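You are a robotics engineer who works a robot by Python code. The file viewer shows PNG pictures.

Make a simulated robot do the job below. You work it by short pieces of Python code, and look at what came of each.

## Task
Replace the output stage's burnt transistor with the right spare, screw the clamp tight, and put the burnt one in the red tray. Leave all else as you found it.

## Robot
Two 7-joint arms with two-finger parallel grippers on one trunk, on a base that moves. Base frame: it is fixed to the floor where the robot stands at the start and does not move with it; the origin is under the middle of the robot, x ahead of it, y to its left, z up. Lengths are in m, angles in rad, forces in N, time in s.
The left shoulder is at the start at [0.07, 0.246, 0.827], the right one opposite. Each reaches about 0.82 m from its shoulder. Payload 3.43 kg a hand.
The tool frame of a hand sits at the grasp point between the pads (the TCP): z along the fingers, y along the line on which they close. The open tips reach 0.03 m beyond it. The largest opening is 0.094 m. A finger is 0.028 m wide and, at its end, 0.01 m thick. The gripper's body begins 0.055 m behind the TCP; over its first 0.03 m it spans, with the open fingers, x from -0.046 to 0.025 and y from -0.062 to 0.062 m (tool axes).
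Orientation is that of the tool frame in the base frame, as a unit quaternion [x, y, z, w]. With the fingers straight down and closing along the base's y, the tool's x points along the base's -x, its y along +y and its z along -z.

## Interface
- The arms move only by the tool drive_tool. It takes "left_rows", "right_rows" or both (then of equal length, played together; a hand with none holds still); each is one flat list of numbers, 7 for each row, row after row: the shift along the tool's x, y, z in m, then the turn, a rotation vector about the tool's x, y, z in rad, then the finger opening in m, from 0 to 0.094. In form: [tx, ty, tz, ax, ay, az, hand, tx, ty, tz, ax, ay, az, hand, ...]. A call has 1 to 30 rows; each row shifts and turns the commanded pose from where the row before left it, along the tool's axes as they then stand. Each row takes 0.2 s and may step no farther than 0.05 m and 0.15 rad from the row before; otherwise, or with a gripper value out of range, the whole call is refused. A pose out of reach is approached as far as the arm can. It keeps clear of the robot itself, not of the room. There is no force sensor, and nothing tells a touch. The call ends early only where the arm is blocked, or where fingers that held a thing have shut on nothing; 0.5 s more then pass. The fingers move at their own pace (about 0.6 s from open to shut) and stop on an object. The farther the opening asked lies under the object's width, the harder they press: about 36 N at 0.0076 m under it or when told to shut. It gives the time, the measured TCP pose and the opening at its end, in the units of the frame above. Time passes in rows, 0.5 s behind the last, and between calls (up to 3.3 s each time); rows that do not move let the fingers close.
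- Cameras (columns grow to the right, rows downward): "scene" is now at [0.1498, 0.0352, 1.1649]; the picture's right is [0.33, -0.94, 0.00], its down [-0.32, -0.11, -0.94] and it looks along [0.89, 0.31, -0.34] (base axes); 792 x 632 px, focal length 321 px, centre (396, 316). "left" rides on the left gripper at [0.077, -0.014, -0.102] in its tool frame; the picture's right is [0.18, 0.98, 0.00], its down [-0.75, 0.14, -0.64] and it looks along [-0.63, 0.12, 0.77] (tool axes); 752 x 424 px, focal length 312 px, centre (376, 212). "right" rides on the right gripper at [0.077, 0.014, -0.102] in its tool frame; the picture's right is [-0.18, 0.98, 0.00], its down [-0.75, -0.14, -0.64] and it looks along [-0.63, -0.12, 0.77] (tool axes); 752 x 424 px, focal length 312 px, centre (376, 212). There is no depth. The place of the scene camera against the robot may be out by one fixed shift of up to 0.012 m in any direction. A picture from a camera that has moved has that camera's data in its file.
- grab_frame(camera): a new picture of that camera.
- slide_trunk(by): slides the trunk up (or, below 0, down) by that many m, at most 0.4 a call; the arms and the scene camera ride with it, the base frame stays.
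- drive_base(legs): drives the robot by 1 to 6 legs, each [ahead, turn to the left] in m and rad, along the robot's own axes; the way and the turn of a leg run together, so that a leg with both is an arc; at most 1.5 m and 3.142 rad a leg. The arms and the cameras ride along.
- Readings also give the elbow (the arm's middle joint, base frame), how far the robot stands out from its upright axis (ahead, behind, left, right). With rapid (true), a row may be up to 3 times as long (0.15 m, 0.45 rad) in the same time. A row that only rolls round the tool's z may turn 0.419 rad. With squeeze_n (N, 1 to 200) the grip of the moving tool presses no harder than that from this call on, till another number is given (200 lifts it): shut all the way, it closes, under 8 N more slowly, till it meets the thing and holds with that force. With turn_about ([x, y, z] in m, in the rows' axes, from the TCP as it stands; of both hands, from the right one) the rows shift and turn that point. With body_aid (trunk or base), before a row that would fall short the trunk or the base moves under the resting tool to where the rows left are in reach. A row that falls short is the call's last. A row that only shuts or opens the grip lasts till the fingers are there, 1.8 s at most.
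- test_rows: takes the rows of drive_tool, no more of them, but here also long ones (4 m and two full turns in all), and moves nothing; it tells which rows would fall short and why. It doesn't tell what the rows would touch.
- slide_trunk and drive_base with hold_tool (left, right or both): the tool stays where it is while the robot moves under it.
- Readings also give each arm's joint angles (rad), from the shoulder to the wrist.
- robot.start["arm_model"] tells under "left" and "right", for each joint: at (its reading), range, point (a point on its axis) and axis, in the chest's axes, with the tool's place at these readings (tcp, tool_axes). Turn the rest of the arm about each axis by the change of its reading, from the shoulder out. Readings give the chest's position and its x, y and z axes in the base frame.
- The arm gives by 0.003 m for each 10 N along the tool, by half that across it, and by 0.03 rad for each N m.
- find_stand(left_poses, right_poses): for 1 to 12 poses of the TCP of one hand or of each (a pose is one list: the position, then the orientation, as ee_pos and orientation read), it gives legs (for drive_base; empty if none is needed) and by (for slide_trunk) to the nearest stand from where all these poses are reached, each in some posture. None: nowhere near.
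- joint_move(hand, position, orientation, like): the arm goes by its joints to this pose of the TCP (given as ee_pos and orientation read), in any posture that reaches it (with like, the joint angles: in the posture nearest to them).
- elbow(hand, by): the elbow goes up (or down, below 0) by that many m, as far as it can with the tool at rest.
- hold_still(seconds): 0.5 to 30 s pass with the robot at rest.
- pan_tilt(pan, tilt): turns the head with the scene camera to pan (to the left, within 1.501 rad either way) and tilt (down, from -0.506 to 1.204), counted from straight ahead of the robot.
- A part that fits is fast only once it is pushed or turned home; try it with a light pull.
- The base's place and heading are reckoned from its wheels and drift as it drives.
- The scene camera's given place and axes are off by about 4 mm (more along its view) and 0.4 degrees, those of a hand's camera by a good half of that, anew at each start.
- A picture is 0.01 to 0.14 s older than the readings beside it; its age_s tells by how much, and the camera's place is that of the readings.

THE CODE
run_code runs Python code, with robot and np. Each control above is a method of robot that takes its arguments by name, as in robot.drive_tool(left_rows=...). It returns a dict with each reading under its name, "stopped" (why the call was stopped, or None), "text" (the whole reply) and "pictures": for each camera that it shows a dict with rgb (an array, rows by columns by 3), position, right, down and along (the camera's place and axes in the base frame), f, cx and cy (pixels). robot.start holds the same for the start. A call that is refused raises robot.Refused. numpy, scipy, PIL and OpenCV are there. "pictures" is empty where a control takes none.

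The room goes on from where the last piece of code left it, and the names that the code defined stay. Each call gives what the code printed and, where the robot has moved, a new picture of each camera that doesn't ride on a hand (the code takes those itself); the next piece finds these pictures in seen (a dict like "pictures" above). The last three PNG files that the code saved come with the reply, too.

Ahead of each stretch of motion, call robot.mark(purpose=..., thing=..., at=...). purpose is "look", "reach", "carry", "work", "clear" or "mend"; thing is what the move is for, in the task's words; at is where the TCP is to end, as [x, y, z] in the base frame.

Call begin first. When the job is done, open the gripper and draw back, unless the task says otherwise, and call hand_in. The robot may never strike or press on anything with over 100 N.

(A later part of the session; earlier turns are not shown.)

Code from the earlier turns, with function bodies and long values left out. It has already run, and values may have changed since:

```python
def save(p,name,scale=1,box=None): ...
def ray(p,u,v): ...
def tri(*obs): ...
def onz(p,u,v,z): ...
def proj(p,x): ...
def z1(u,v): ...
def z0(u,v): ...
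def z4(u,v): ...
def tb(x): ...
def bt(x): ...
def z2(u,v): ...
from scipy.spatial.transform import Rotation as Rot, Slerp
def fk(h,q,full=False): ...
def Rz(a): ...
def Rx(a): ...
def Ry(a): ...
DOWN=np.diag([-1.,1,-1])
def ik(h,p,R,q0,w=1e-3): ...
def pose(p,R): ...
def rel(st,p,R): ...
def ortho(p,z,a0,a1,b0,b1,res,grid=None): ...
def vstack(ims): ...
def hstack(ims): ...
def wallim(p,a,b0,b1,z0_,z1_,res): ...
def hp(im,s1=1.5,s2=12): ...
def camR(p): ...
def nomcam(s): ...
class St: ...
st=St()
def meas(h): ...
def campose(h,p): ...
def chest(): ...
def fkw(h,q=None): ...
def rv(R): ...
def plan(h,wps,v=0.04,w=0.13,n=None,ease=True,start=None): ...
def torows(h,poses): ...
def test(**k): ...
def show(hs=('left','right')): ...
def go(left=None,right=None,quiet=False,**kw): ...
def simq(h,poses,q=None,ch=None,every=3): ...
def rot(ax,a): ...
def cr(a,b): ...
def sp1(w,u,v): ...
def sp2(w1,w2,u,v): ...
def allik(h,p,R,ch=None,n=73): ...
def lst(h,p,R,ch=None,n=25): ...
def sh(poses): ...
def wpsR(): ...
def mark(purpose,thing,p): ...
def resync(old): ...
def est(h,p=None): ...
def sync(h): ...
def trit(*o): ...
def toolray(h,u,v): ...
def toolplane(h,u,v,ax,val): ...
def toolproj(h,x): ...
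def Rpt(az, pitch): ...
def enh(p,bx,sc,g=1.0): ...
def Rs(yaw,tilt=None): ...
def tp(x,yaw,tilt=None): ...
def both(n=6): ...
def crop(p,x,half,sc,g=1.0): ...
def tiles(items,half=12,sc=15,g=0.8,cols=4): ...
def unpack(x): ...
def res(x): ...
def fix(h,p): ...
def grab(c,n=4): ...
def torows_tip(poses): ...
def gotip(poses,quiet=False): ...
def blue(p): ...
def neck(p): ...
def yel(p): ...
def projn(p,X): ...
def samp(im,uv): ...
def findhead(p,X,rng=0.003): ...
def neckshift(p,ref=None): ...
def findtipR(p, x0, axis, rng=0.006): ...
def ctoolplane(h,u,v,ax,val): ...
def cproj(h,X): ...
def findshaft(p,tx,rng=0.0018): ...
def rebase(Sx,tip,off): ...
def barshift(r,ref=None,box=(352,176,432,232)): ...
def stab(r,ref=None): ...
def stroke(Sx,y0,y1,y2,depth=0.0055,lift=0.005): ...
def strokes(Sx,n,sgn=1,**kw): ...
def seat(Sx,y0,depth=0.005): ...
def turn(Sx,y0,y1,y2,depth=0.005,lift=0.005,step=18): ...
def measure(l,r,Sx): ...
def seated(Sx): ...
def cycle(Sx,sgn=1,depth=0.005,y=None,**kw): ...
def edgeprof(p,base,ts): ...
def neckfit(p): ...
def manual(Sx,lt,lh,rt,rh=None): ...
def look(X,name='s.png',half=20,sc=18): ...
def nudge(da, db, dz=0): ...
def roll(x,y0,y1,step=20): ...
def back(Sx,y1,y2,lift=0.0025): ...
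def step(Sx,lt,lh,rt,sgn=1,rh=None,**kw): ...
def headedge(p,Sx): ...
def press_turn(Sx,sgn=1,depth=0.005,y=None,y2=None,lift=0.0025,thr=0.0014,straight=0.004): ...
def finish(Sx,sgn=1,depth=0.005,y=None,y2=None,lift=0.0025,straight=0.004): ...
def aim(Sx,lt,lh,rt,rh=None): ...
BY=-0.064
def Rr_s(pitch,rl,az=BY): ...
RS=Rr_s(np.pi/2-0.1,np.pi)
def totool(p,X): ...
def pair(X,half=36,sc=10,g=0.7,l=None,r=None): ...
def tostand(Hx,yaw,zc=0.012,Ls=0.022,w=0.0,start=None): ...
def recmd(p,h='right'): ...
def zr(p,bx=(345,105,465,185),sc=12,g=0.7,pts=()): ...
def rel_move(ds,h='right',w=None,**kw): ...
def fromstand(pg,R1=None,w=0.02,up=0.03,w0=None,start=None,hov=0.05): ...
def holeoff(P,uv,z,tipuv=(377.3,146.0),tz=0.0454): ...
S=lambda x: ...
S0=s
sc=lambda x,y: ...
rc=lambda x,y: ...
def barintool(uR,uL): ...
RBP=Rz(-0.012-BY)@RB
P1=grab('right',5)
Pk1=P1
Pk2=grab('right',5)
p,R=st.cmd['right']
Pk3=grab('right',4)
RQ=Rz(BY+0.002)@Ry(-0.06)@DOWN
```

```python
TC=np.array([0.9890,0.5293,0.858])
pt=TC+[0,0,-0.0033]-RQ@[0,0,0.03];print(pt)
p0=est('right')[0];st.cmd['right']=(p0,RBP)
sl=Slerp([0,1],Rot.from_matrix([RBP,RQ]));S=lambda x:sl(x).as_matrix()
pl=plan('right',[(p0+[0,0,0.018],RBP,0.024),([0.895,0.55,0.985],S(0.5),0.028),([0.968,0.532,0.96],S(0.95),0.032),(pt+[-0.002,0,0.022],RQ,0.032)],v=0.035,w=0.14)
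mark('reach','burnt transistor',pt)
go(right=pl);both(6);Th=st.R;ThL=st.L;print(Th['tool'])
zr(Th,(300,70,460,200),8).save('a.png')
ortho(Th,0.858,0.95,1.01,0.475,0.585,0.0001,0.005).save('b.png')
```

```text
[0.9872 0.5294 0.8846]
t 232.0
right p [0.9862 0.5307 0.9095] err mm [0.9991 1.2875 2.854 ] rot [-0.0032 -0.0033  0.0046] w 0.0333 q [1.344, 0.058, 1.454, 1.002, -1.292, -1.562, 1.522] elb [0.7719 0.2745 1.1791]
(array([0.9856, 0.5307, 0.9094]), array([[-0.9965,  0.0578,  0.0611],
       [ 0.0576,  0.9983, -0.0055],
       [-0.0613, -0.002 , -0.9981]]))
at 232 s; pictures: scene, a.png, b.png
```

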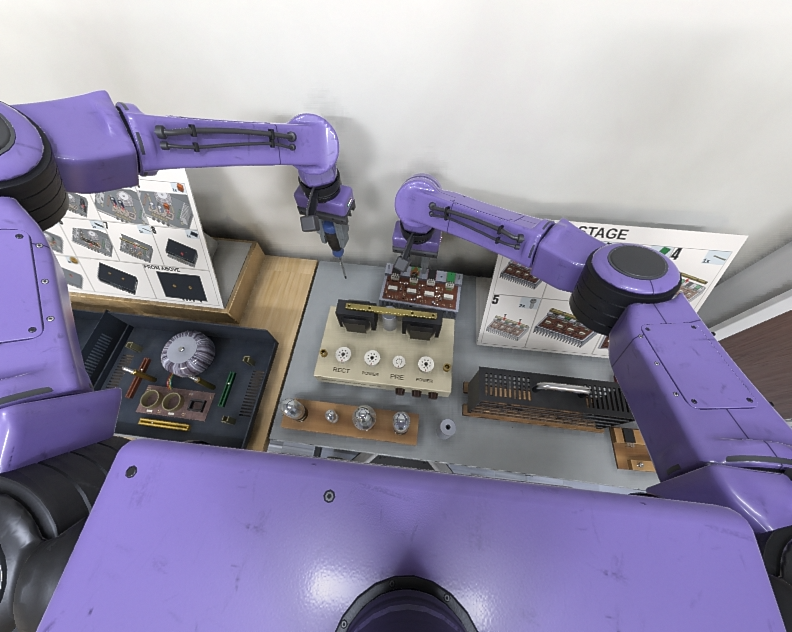

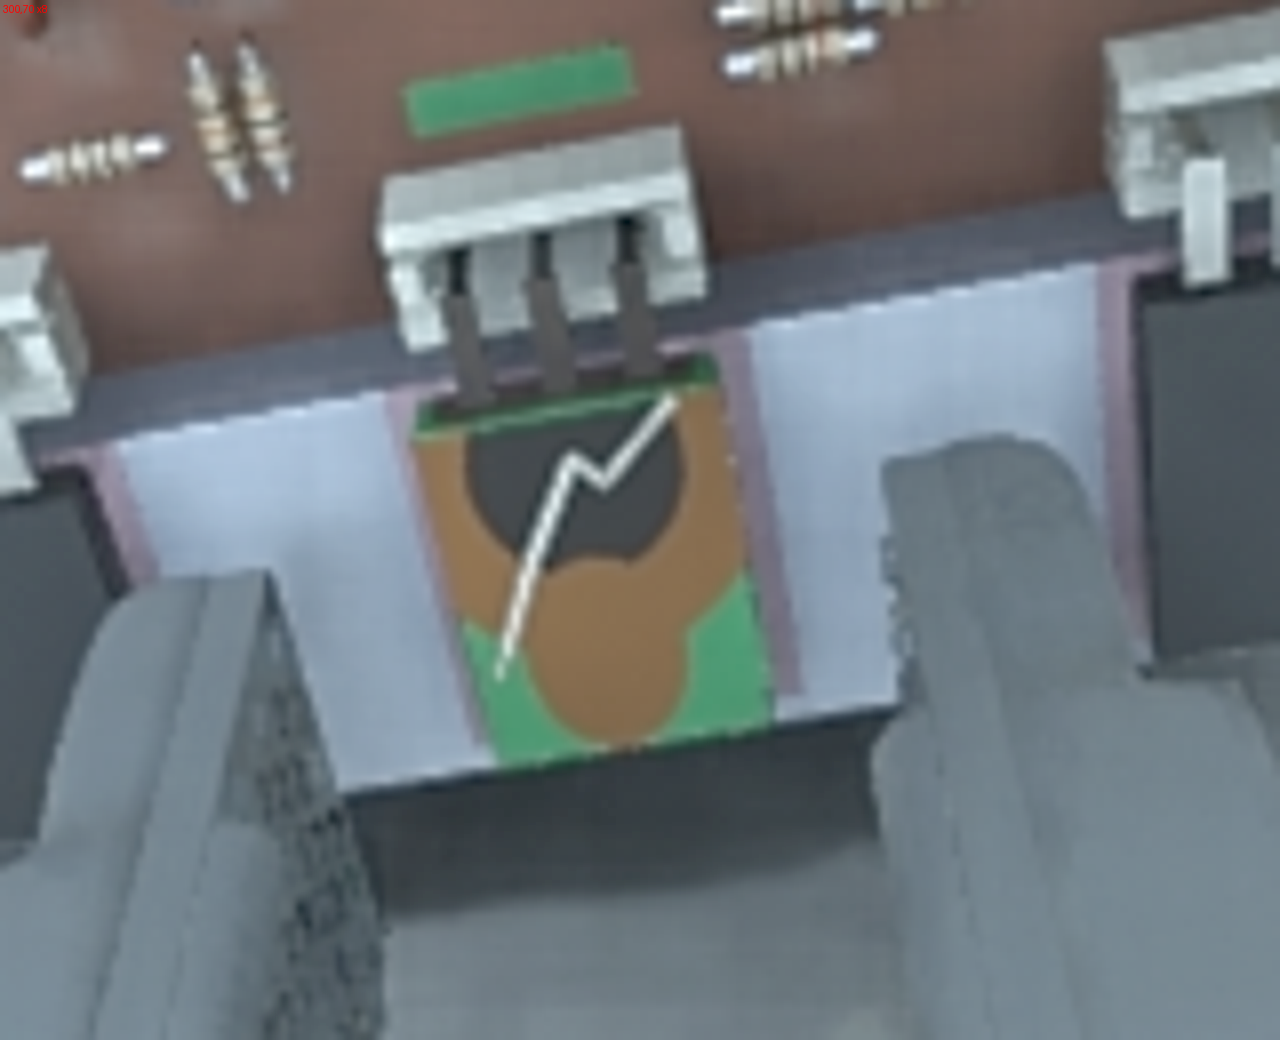

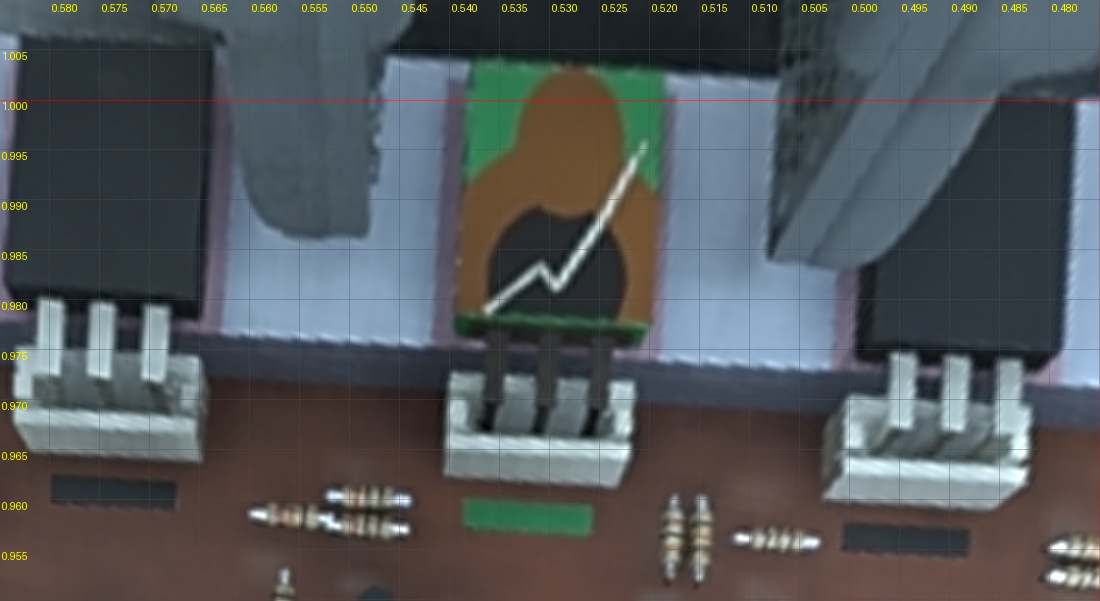

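```python
t,R=Th['tool'];tgt=np.array([0.9898,0.5291,0.8553])-RQ@[0,0,0.03];d=(tgt-t);print(d*1000)
p,Rc=st.cmd['right'];Rn=Rot.from_rotvec([0.0025,0.001,-0.004]).as_matrix()@Rc
go(right=[(p+d*[0.8,0.8,0.45],Rn,0.03),(p+d*[1,1,0.8],Rn,0.03),(p+d+[0,0,0.0012],Rn,0.03)])
st.cmd['right']=(st.cmd['right'][0],RQ)
both(6);T1=st.R;print(T1['tool'])
hstack([zr(T1,(320,95,440,205),7),zr(st.L,(90,70,200,180),7)]).save('a.png')
ortho(T1,0.8585,0.95,1.01,0.475,0.585,0.0001,0.005).save('b.png')
```

```text
[  2.4106  -1.4682 -24.1983]
t 233.0
right p [0.986  0.5279 0.8842] err mm [-1.6186 -0.0222  0.5523] rot [-0.0056 -0.0043  0.0067] w 0.0301 q [1.293, 0.04, 1.459, 0.949, -1.342, -1.525, 1.482] elb [0.7647 0.2808 1.1613]
(array([0.9866, 0.5284, 0.8834]), array([[-0.9965,  0.0583,  0.06  ],
       [ 0.0581,  0.9983, -0.0044],
       [-0.0602, -0.0009, -0.9982]]))
at 233 s; pictures: scene, a.png, b.png
```

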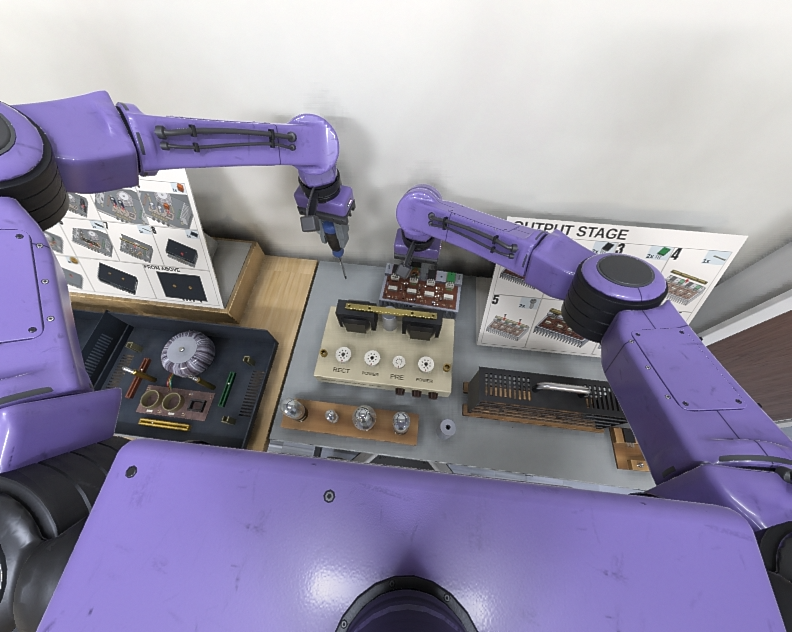

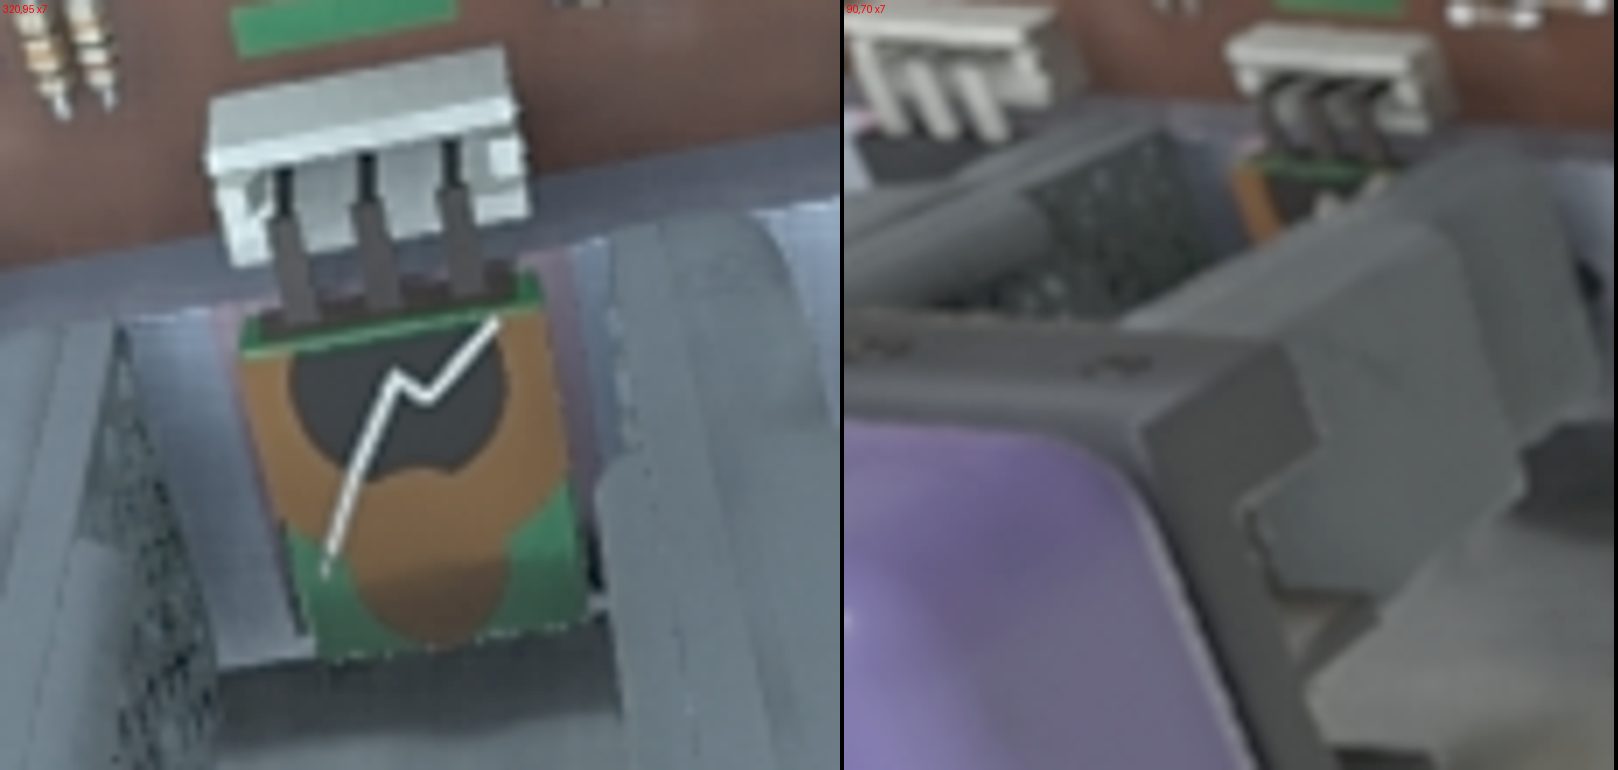

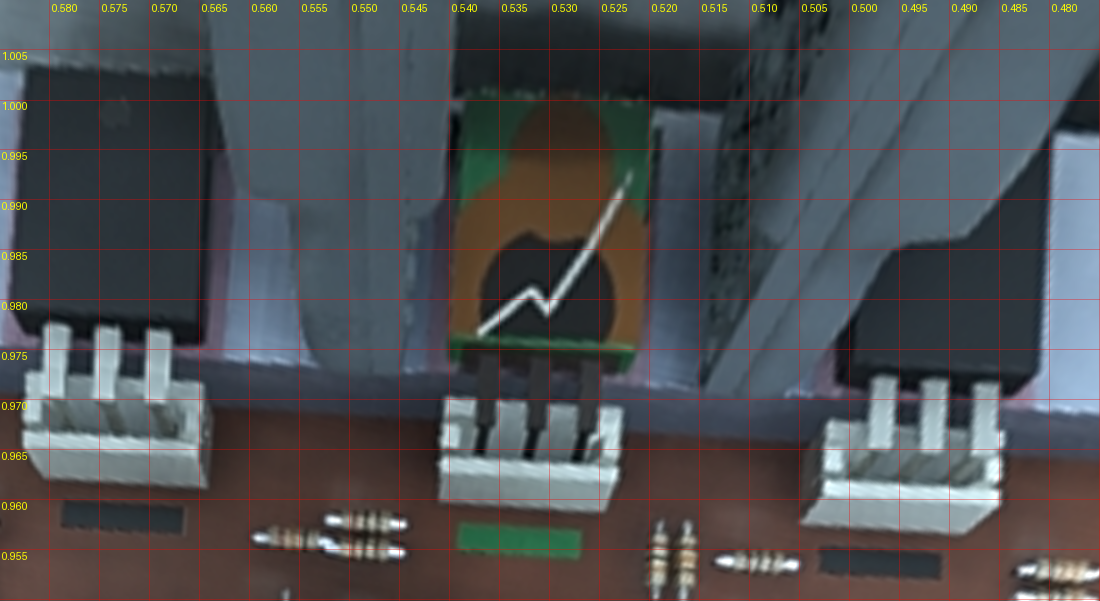

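```python
def cr(pts,o,s): return [(o[0]+x/s,o[1]+y/s) for x,y in pts]
def body(P,uv,dz):
    t,R=P['tool'];X=np.array([tb(onz(P,u,v,t[2]-dz)) for u,v in uv]);e=[np.linalg.norm(X[i]-X[(i+1)%4])*1000 for i in range(4)]
    c=X.mean(0);w=(X[1]-X[0])+(X[2]-X[3]);l=(X[3]-X[0])+(X[2]-X[1])
    print('sides',np.round(e,2),'centre',c,'rel',np.round((c-t)*1000,2),'tool',np.round(R.T@(c-t)*1000,2),'yaw',np.arctan2(-w[0],w[1]).round(4),np.arctan2(l[1],l[0]).round(4),'hand yaw',np.arctan2(-R[0,1],R[1,1]).round(4));return c
uvT1=cr([(241,355),(543,303),(590,622),(316,660)],(320,95),7)
uvTh=cr([(414,438),(722,384),(776,724),(499,766)],(300,70),8)
body(T1,uvT1,0.0277);body(Th,uvTh,0.0509)
```

```text
sides [19.21 25.45 19.48 25.09] centre [0.9898 0.5295 0.8557] rel [  3.24   1.13 -27.7 ] tool [-1.49  1.34 27.84] yaw -0.0681 -0.0747 hand yaw -0.0583
sides [19.46 25.33 19.34 25.17] centre [0.9904 0.5292 0.8585] rel [  4.8   -1.51 -50.9 ] tool [-1.75 -1.13 51.11] yaw -0.067 -0.0652 hand yaw -0.0578
at 233 s; pictures: none, as the robot has not moved
```

```python
p,Rc=st.cmd['right'];p=p+[0.0011,0.0012,-0.0012];Rn=Rz(-0.006)@Rc
go(right=[(p,Rn,0.026),(p,Rn,0.0)],squeeze_n=200)
st.cmd['right']=(p,RQ)
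both(6);T2=st.R;T2L=st.L;print(T2['tool'])
hstack([zr(T2,(320,95,440,205),7),zr(st.L,(90,70,200,180),7)]).save('a.png')
```

```text
t 233.7
right p [0.9873 0.5289 0.8849] err mm [-1.4556 -0.2149  2.4523] rot [ 0.005  -0.0025  0.0007] w 0.0187 q [1.292, 0.035, 1.463, 0.937, -1.34, -1.518, 1.48] elb [0.7669 0.2841 1.164 ]
(array([0.9875, 0.5295, 0.8838]), array([[-0.9958,  0.0664,  0.0623],
       [ 0.0665,  0.9978, -0.0006],
       [-0.0622,  0.0035, -0.9981]]))
at 234 s; pictures: scene, a.png
```

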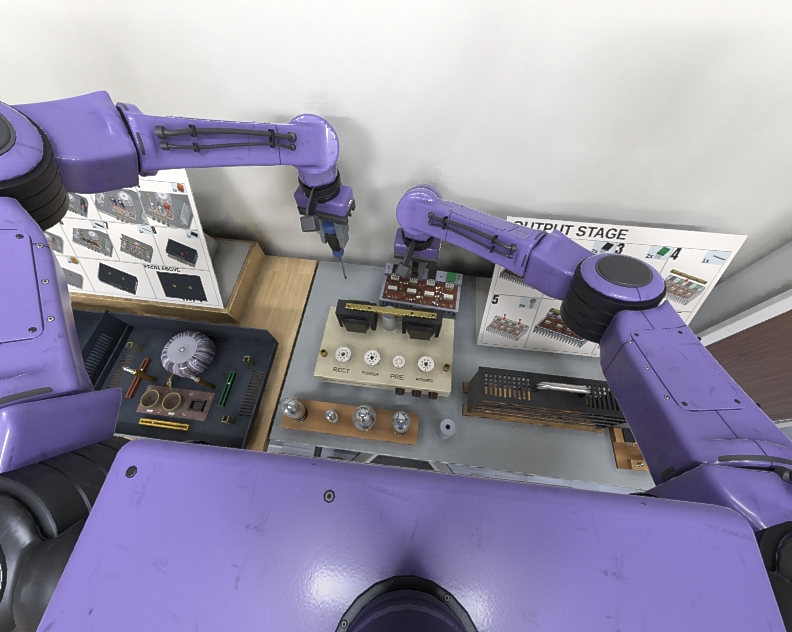

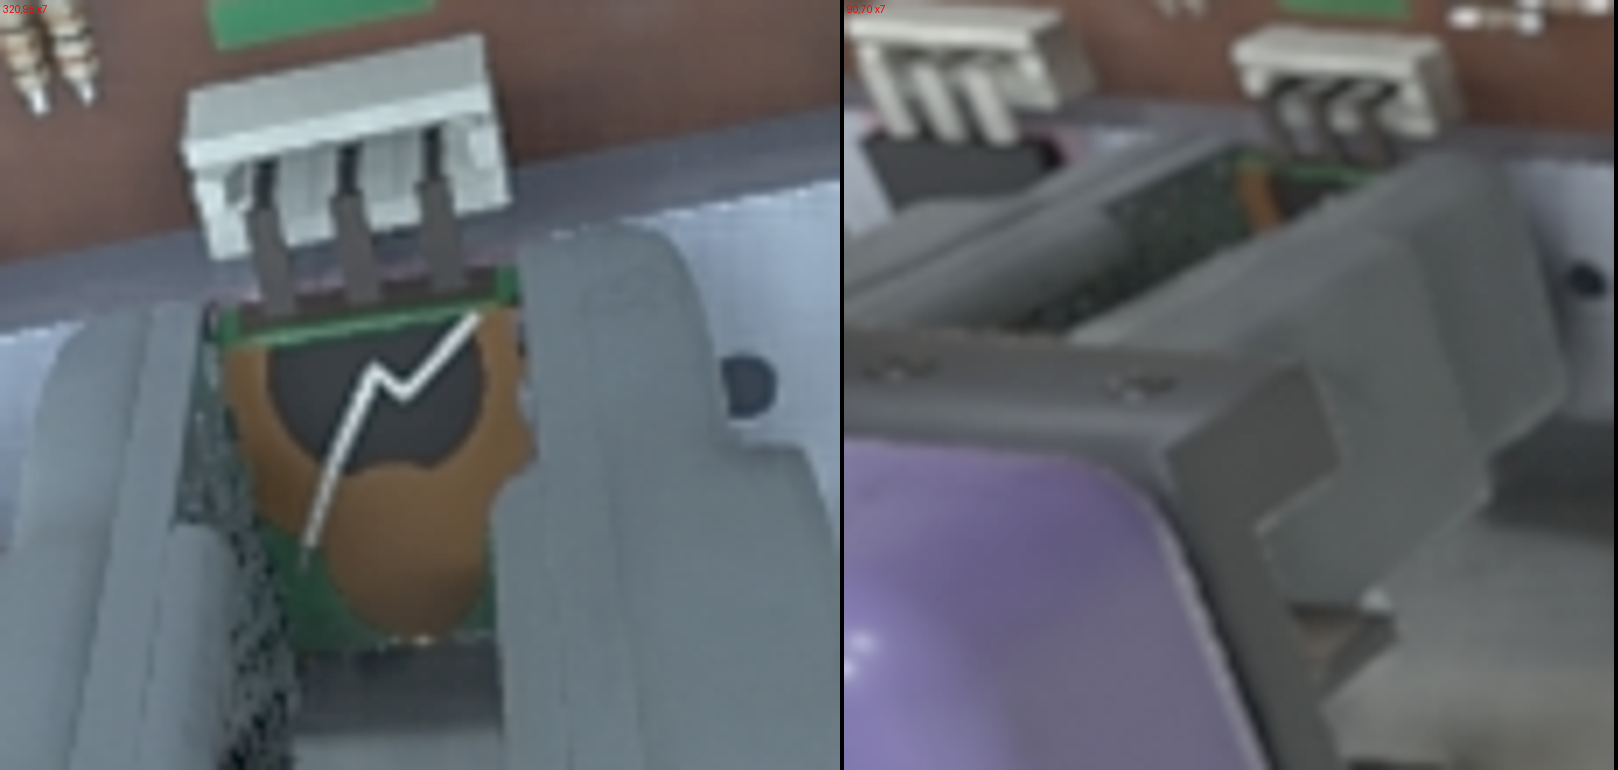

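```python
mark('work','burnt transistor',st.cmd['right'][0]+[0,0,0.012])
rel_move([(0,0,1.5),(0,0,3.5),(0,0,6),(0,0,9),(0,0,12)])
both(6);T3=st.R;T3L=st.L;print(T3['tool'])
hstack([zr(T3,(320,95,440,205),7),zr(st.L,(90,70,200,180),7)]).save('a.png')
```

```text
t 235.1
right p [0.9875 0.5296 0.8953] err mm [-1.2458  0.475   0.8523] rot [ 0.003  -0.0027 -0.0034] w 0.0187 q [1.314, 0.045, 1.459, 0.962, -1.319, -1.536, 1.497] elb [0.7683 0.2827 1.1671]
(array([0.9884, 0.5296, 0.894 ]), array([[-0.996 ,  0.0656,  0.0608],
       [ 0.0658,  0.9978,  0.001 ],
       [-0.0606,  0.005 , -0.9981]]))
at 235 s; pictures: scene, a.png
```

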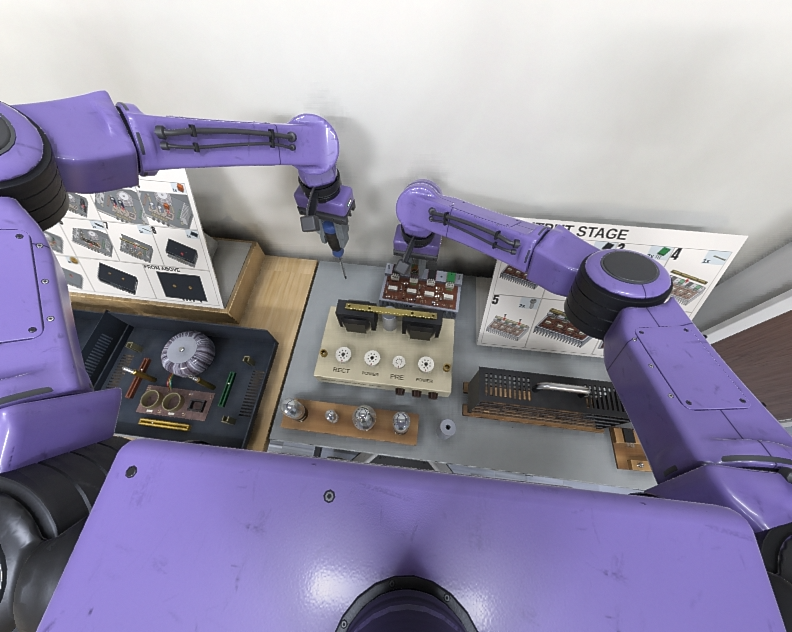

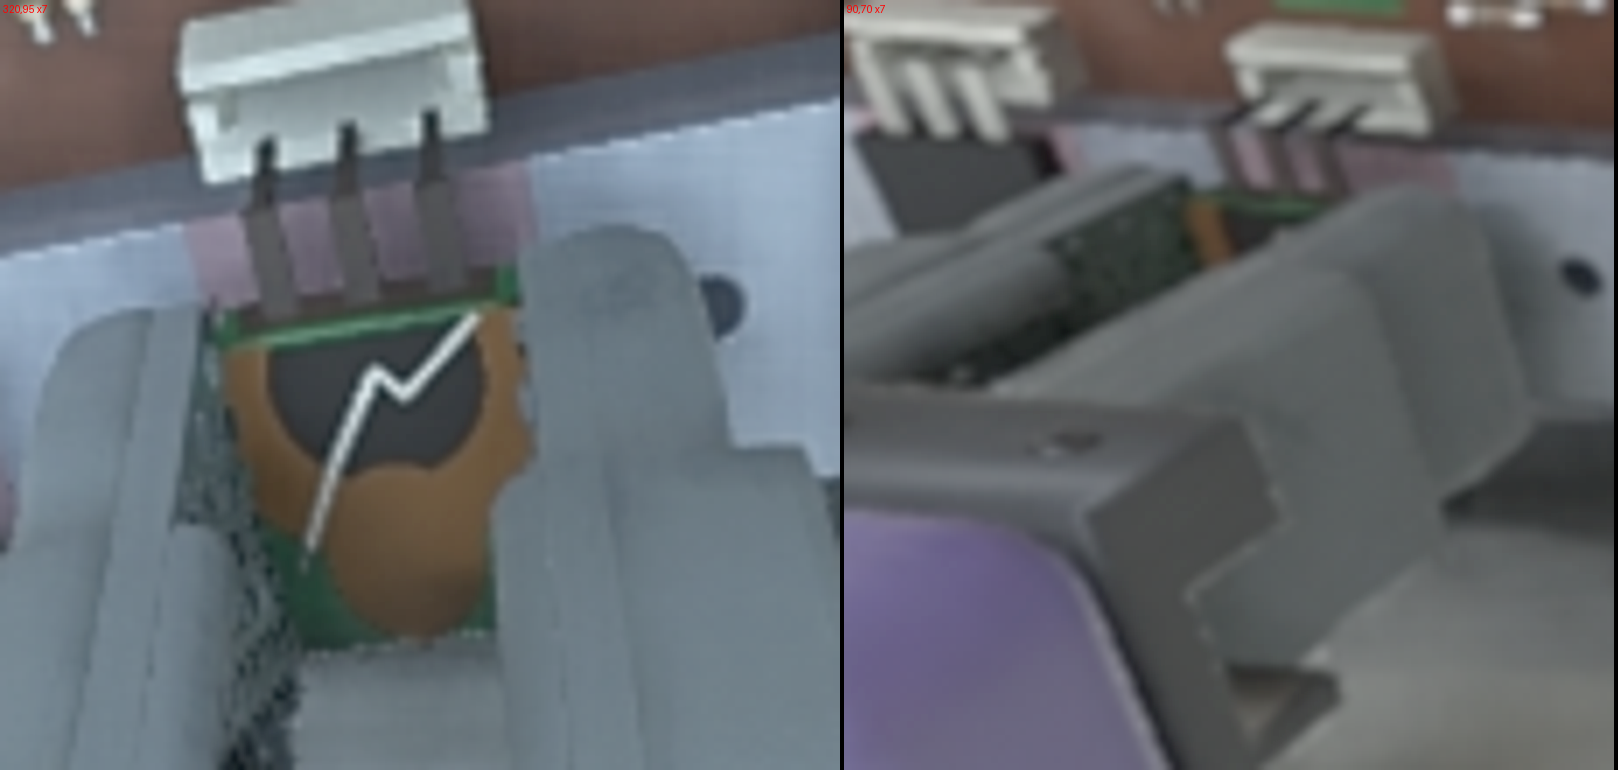

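```python
RQT=Rz(0.03)@Ry(-0.06)@DOWN
TR=np.array([0.757,0.008,0.803])
p0=est('right')[0];st.cmd['right']=(p0,RQ)
Rm=Rz(-0.015)@Ry(-0.06)@DOWN
pl=plan('right',[(p0+[-0.002,0,0.02],RQ,0),(p0+[-0.02,-0.015,0.075],RQ,0),([0.91,0.44,1.025],RQ,0),([0.835,0.27,1.04],Rm,0),([0.772,0.07,1.0],RQT,0),([0.758,0.012,0.925],RQT,0),([0.757,0.008,0.872],RQT,0)],v=0.035)
r=test(right=pl)
mark('carry','burnt transistor',TR+[0,0,0.038])
go(right=pl)
Y1=grab('right',5);print(Y1['tool']);save(Y1,'a.png',2)
```

```text
every row is in reach
t 240.3
right p [0.7514 0.0093 0.8714] err mm [-5.6256  1.3437 -0.6   ] rot [ 0.0019  0.0017 -0.0102] w 0.0187 q [1.445, 1.777, 1.115, 1.951, -1.487, -1.136, 0.539] elb [ 0.4576 -0.0299  1.2383]
(array([0.7515, 0.0107, 0.8701]), array([[-0.9981, -0.0201,  0.0582],
       [-0.0198,  0.9998,  0.0046],
       [-0.0583,  0.0035, -0.9983]]))
at 240 s; pictures: scene, a.png
```

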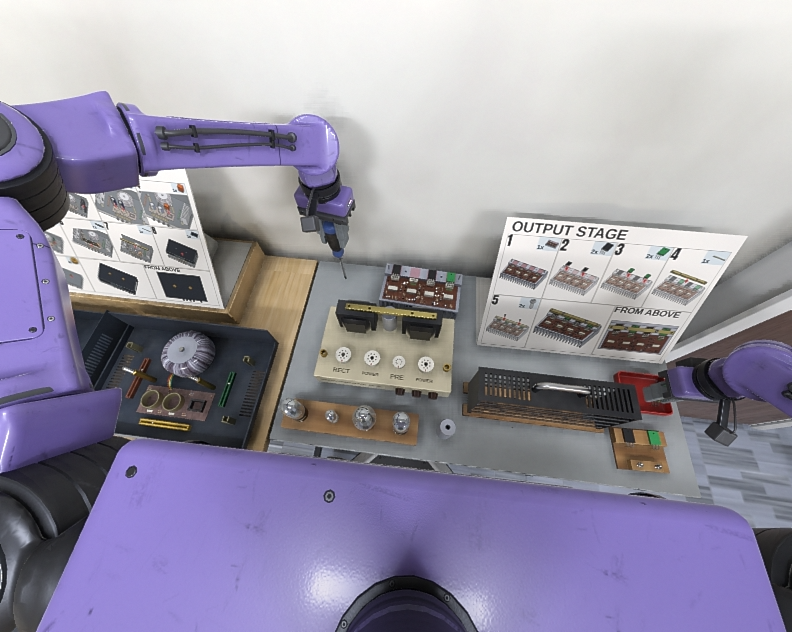

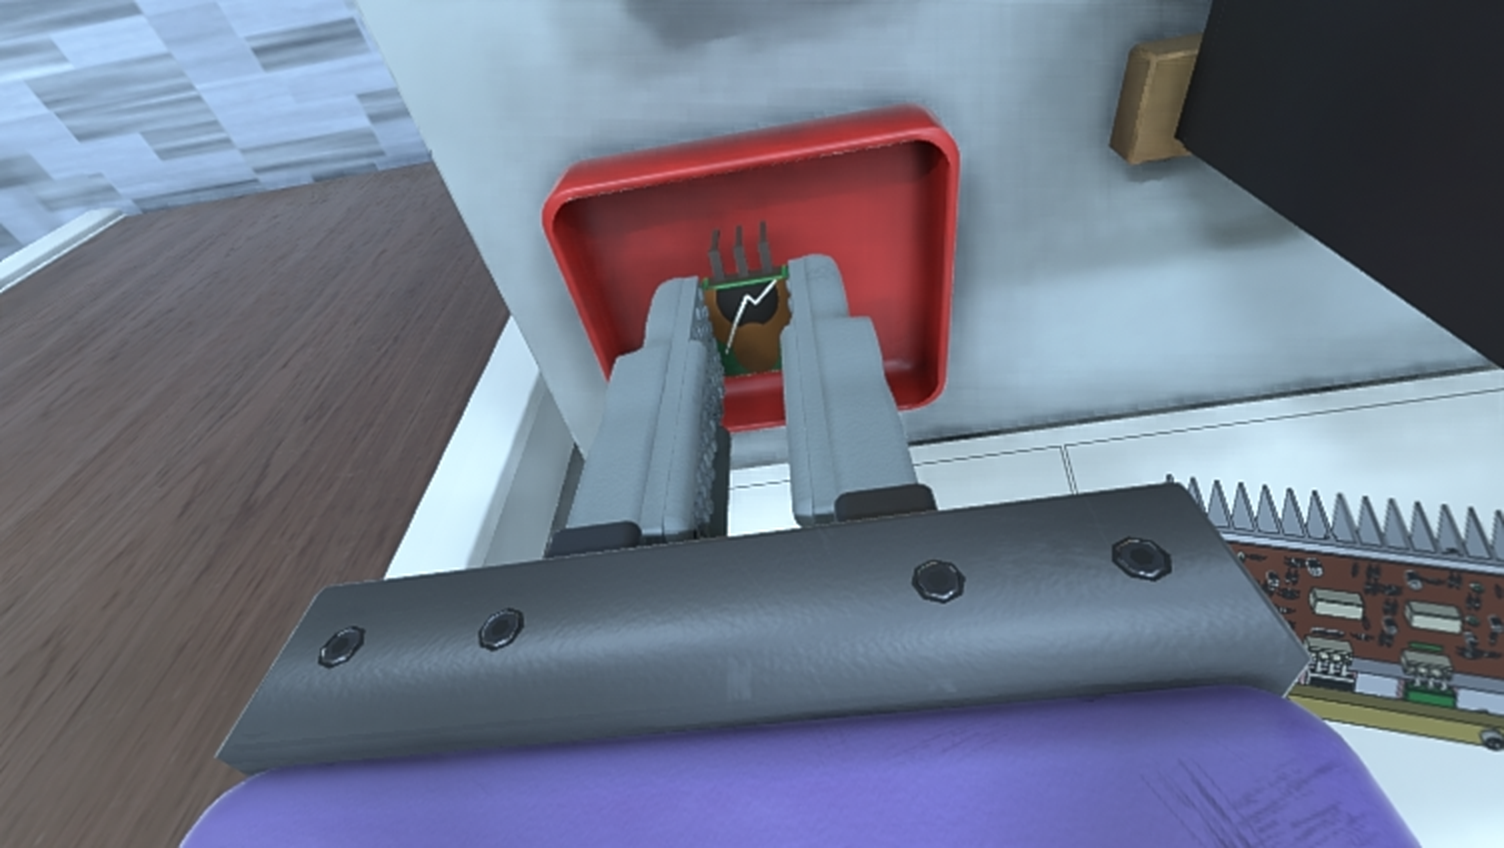

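```python
for u,v in [(548,205),(955,135),(945,402),(750,432),(745,170)]: print(tb(onz(Y1,u/2,v/2,0.82)))
print('base front',tb(onz(Y1,745/2,132/2,0.801)))
bend=ctoolplane('right',320+345/7,95+197/7,2,0.0278);print(bend)
for L in np.arange(0.008,0.015,0.001): print(L,(cproj('right',bend+L*np.array([0.06,0,1]))-[320,95])*7)
print(trit((T3,320+347/7,95+122/7),(T3L,90+(1332-844)/7,70+103/7)),T3['tool'][0])
```

```text
[ 0.7259 -0.0334  0.82  ]
[0.7263 0.0605 0.82  ]
[0.8056 0.0616 0.82  ]
[0.8074 0.0008 0.82  ]
[0.7259 0.0137 0.82  ]
base front [0.7239 0.0141 0.801 ]
[0.0199 0.0004 0.0278]
0.008 [345.6731 136.1697]
0.009000000000000001 [345.7533 128.9268]
0.010000000000000002 [345.8326 121.76  ]
0.011000000000000003 [345.9111 114.668 ]
0.012000000000000004 [345.9887 107.6497]
0.013000000000000005 [346.0656 100.7039]
0.014000000000000005 [346.1416  93.8294]
(array([0.9729, 0.5308, 0.8506]), array([0.44, 0.44])) [0.9884 0.5296 0.894 ]
at 240 s; pictures: none, as the robot has not moved
```

```python
sync('right')
Rl=Rz(0.02)@Ry(0.14)@DOWN
pe=np.array([0.773,0.014,0.8392])
mark('carry','burnt transistor',pe)
go(right=plan('right',[(pe+[-0.002,0,0.008],Rl,0),(pe,Rl,0)],v=0.015,w=0.08))
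mark('clear','burnt transistor',pe)
rel_move([(0,0,0)],w=0.032)
Y2=grab('right',4);save(Y2,'a.png',2)
```

```text
t 241.9
right p [0.7745 0.0128 0.8392] err mm [ 1.4727 -1.2449 -0.    ] rot [-0.0026 -0.003  -0.0006] w 0.0187 q [1.422, 1.513, 1.082, 1.719, -1.304, -1.269, 0.579] elb [ 0.5304 -0.0273  1.2282]
t 242.4
right p [0.7746 0.0126 0.8389] err mm [ 1.6262 -1.4076 -0.3   ] rot [-0.0026 -0.003  -0.0006] w 0.0318 q [1.421, 1.511, 1.082, 1.719, -1.304, -1.269, 0.579] elb [ 0.5328 -0.026   1.2277]
at 242 s; pictures: scene, a.png
```

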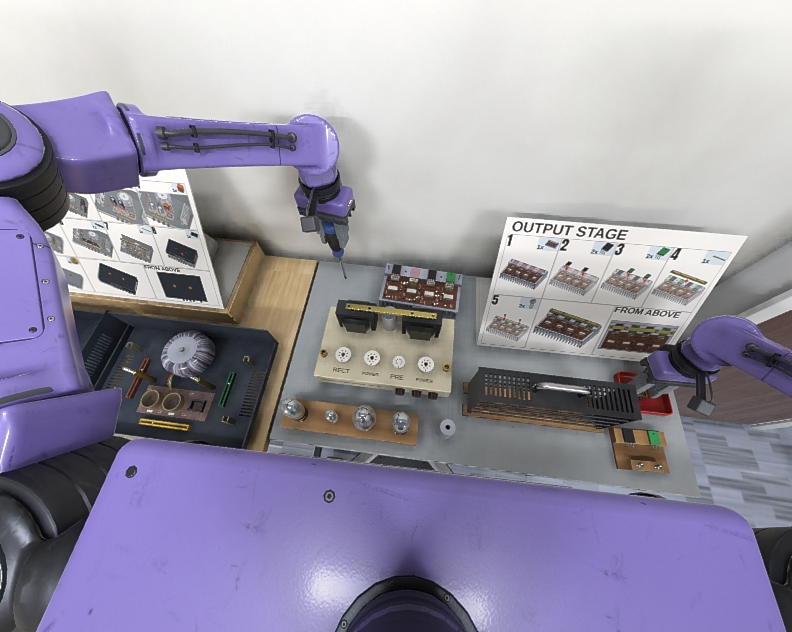

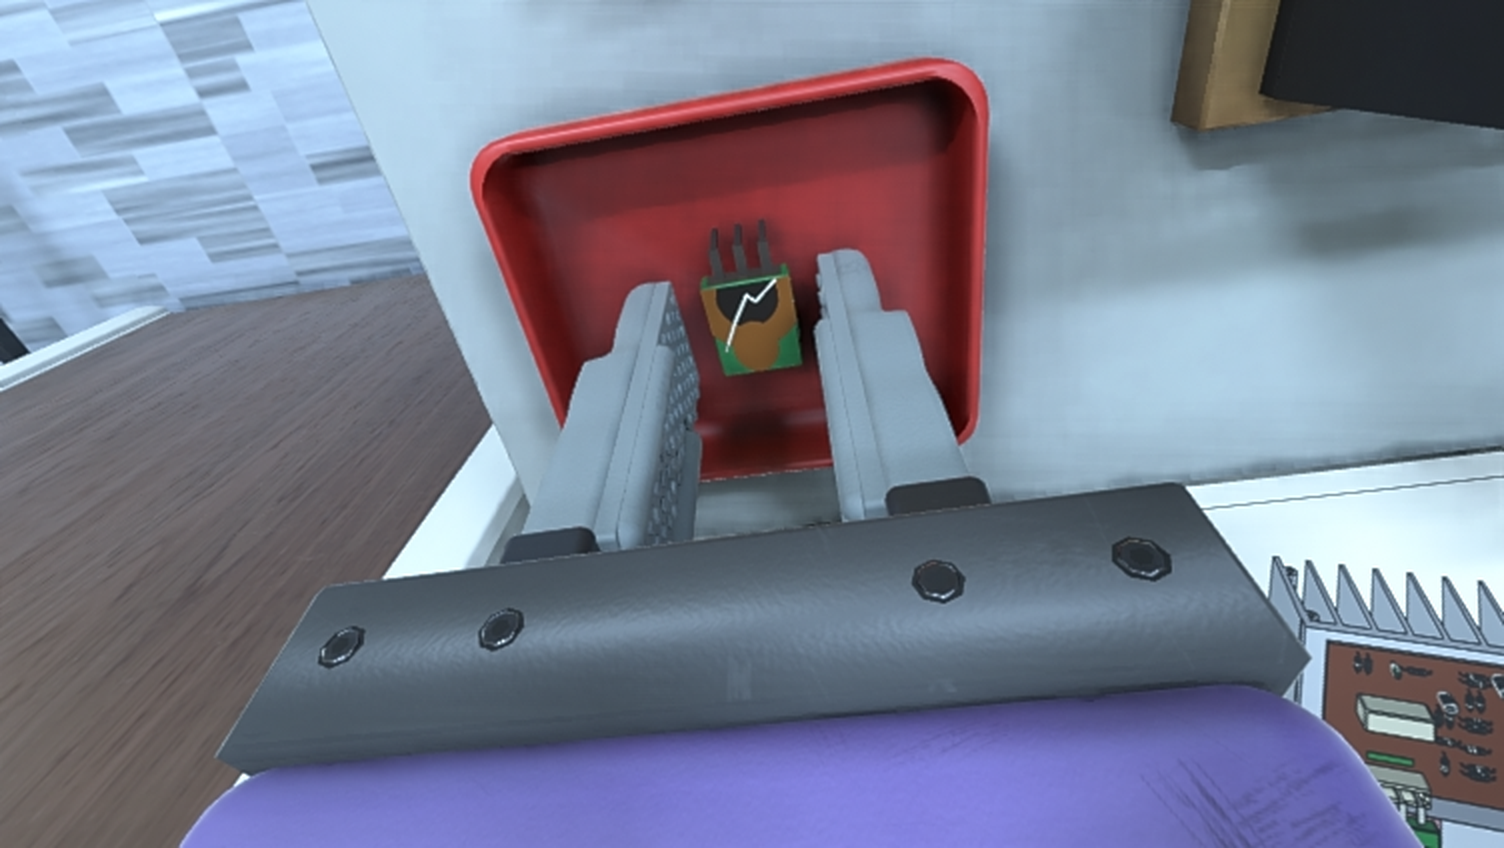

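```python
GS=np.array([0.673,0.012,0.8213])
ps=GS-RQT@[-0.001,0,0.027]
mark('reach','green spare transistor',ps)
sl=Slerp([0,1],Rot.from_matrix([Rl,RQT]));S=lambda x:sl(x).as_matrix()
go(right=plan('right',[([0.771,0.014,0.862],S(0.1),0.032),([0.73,0.013,0.888],S(0.6),0.032),(ps+[0,0,0.022],RQT,0.032)],v=0.03))
G1=grab('right',6);print(G1['tool'])
zr(G1,(300,70,460,200),8).save('a.png');save(G1,'b.png',2)
```

```text
t 244.1
right p [0.6709 0.0109 0.8706] err mm [ 0.5214 -1.0354  0.4085] rot [-0.0017 -0.0028 -0.0001] w 0.0318 q [1.407, 2.044, 1.077, 2.14, -1.6, -1.1, 0.461] elb [ 0.3824 -0.0122  1.2513]
(array([0.6716, 0.0115, 0.8709]), array([[-0.9977, -0.0308,  0.0597],
       [-0.031 ,  0.9995, -0.0015],
       [-0.0597, -0.0034, -0.9982]]))
at 244 s; pictures: scene, a.png, b.png
```

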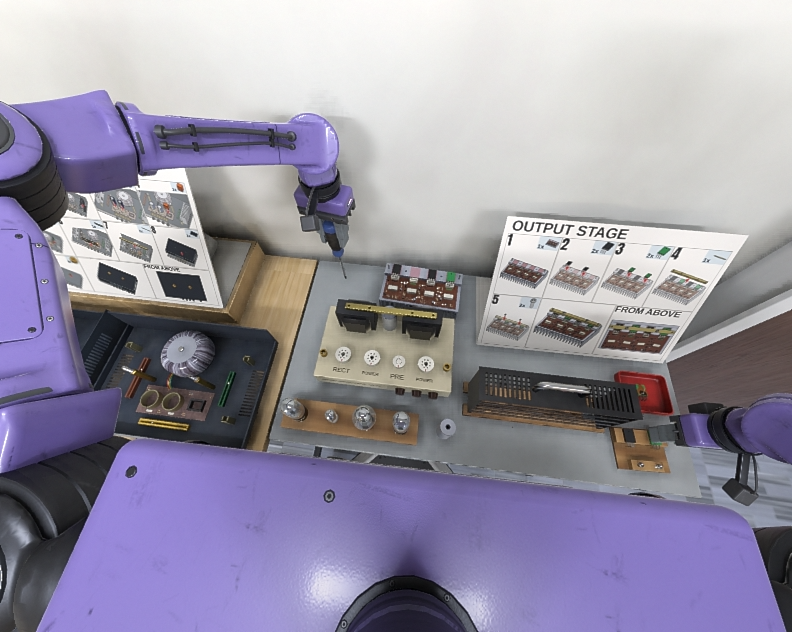

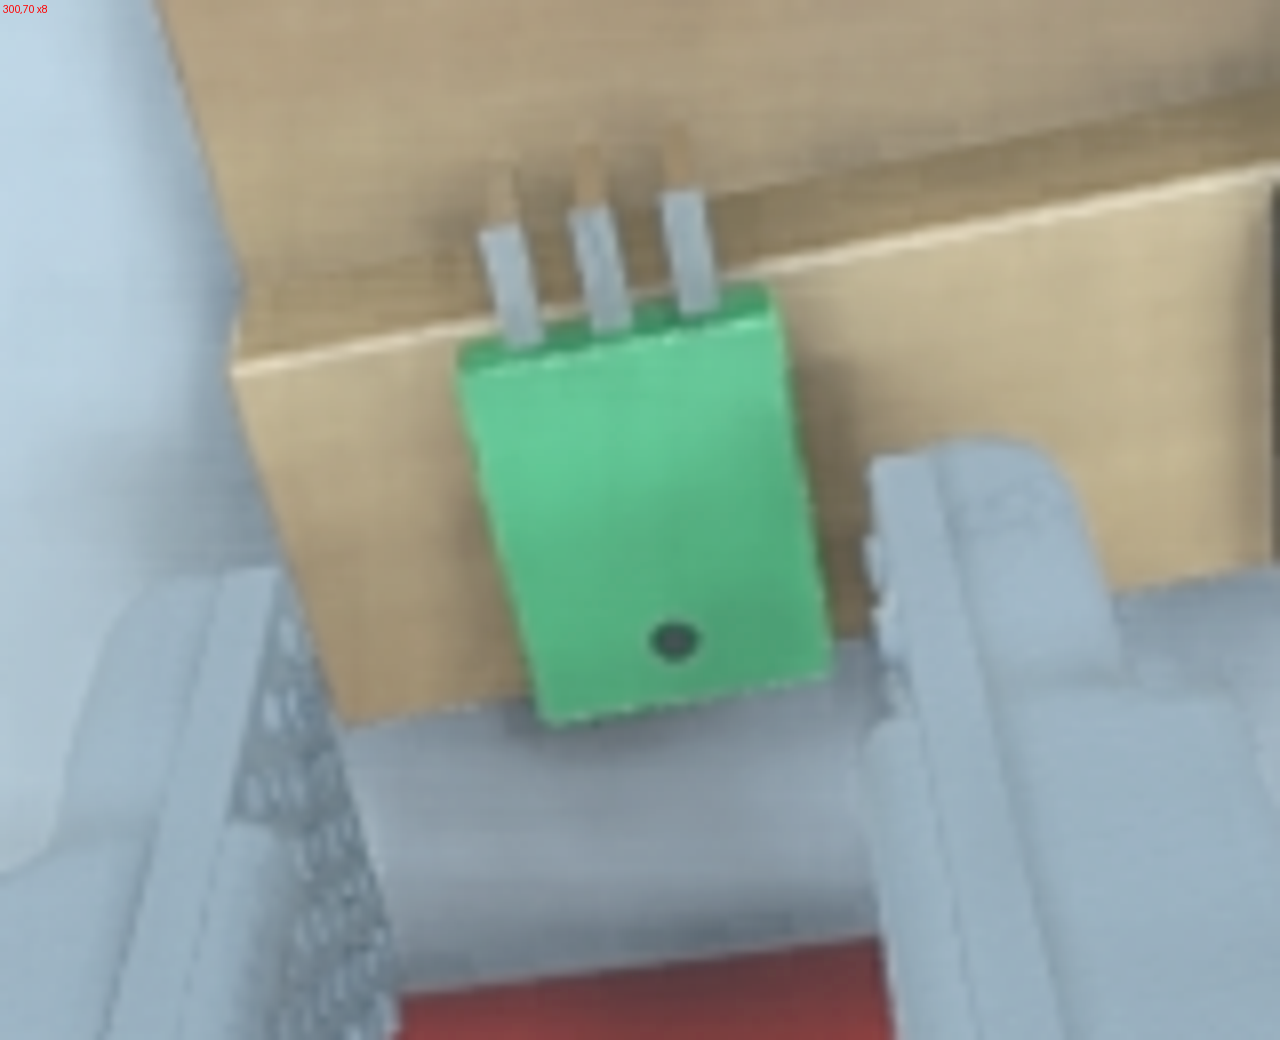

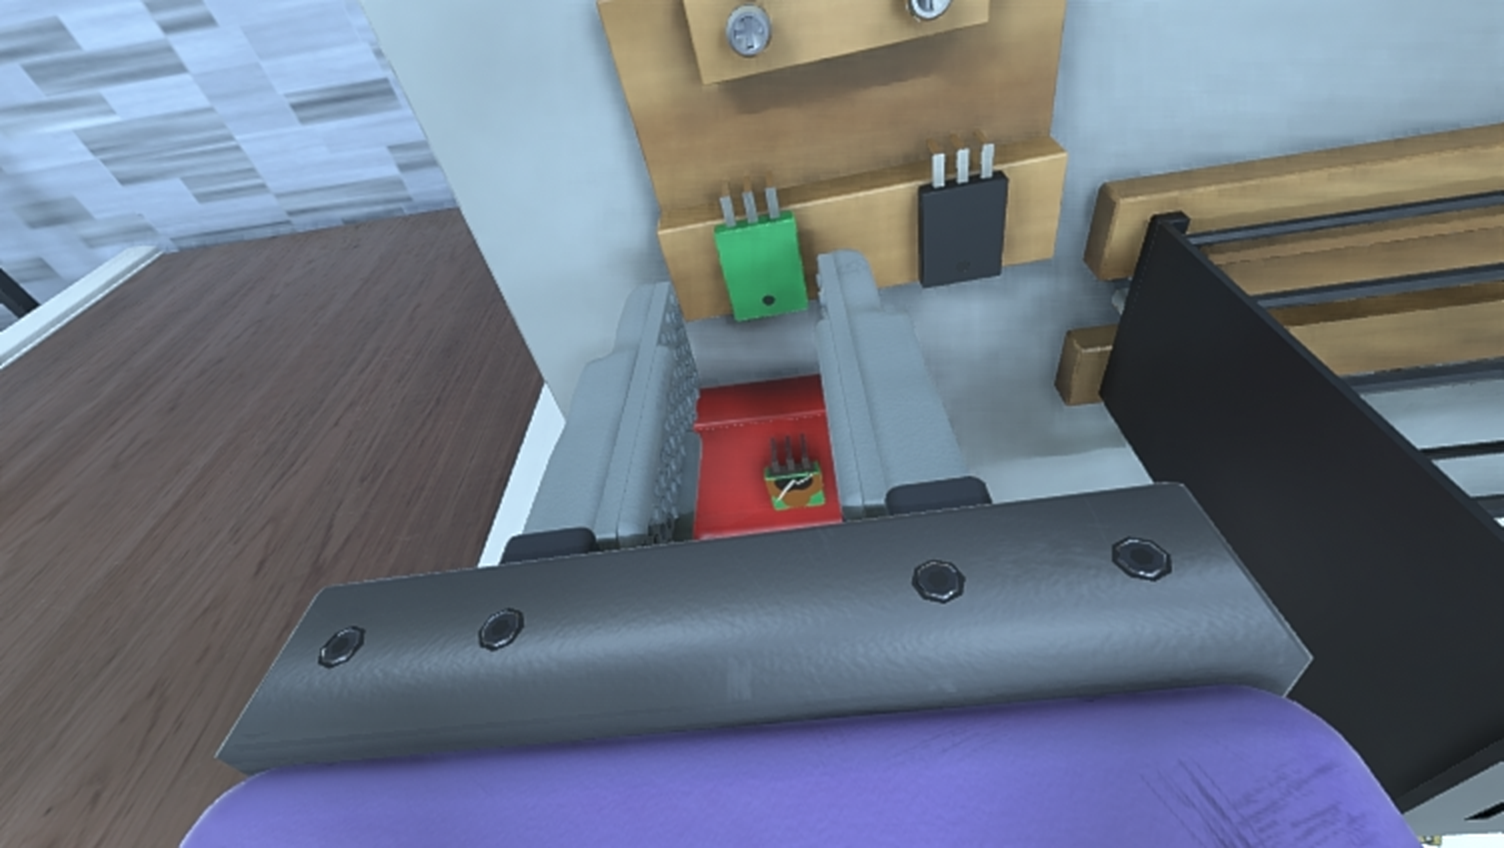

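```python
uvG1=cr([(461,378),(778,313),(829,676),(542,724)],(300,70),8)
body(G1,uvG1,0.0496)
ortho(G1,0.8213,0.64,0.70,-0.015,0.095,0.0001,0.005).save('a.png')
print(trit((G1,*cr([(675,641)],(300,70),8)[0]),(S0,655,434)))
# black spare seen from the screw poses
P=st.scr2[2];zr(P,(430,170,510,250),10).save('b.png');zr(G1,(445,65,525,150),10).save('c.png')
```

```text
sides [19.54 25.83 19.58 25.45] centre [0.6723 0.0142 0.8213] rel [  0.67   2.7  -49.6 ] tool [ 2.2   2.84 49.55] yaw 0.0441 0.0211 hand yaw 0.0308
(array([0.6705, 0.0144, 0.8418]), array([2.67, 2.67]))
at 244 s; pictures: a.png, b.png, c.png
```

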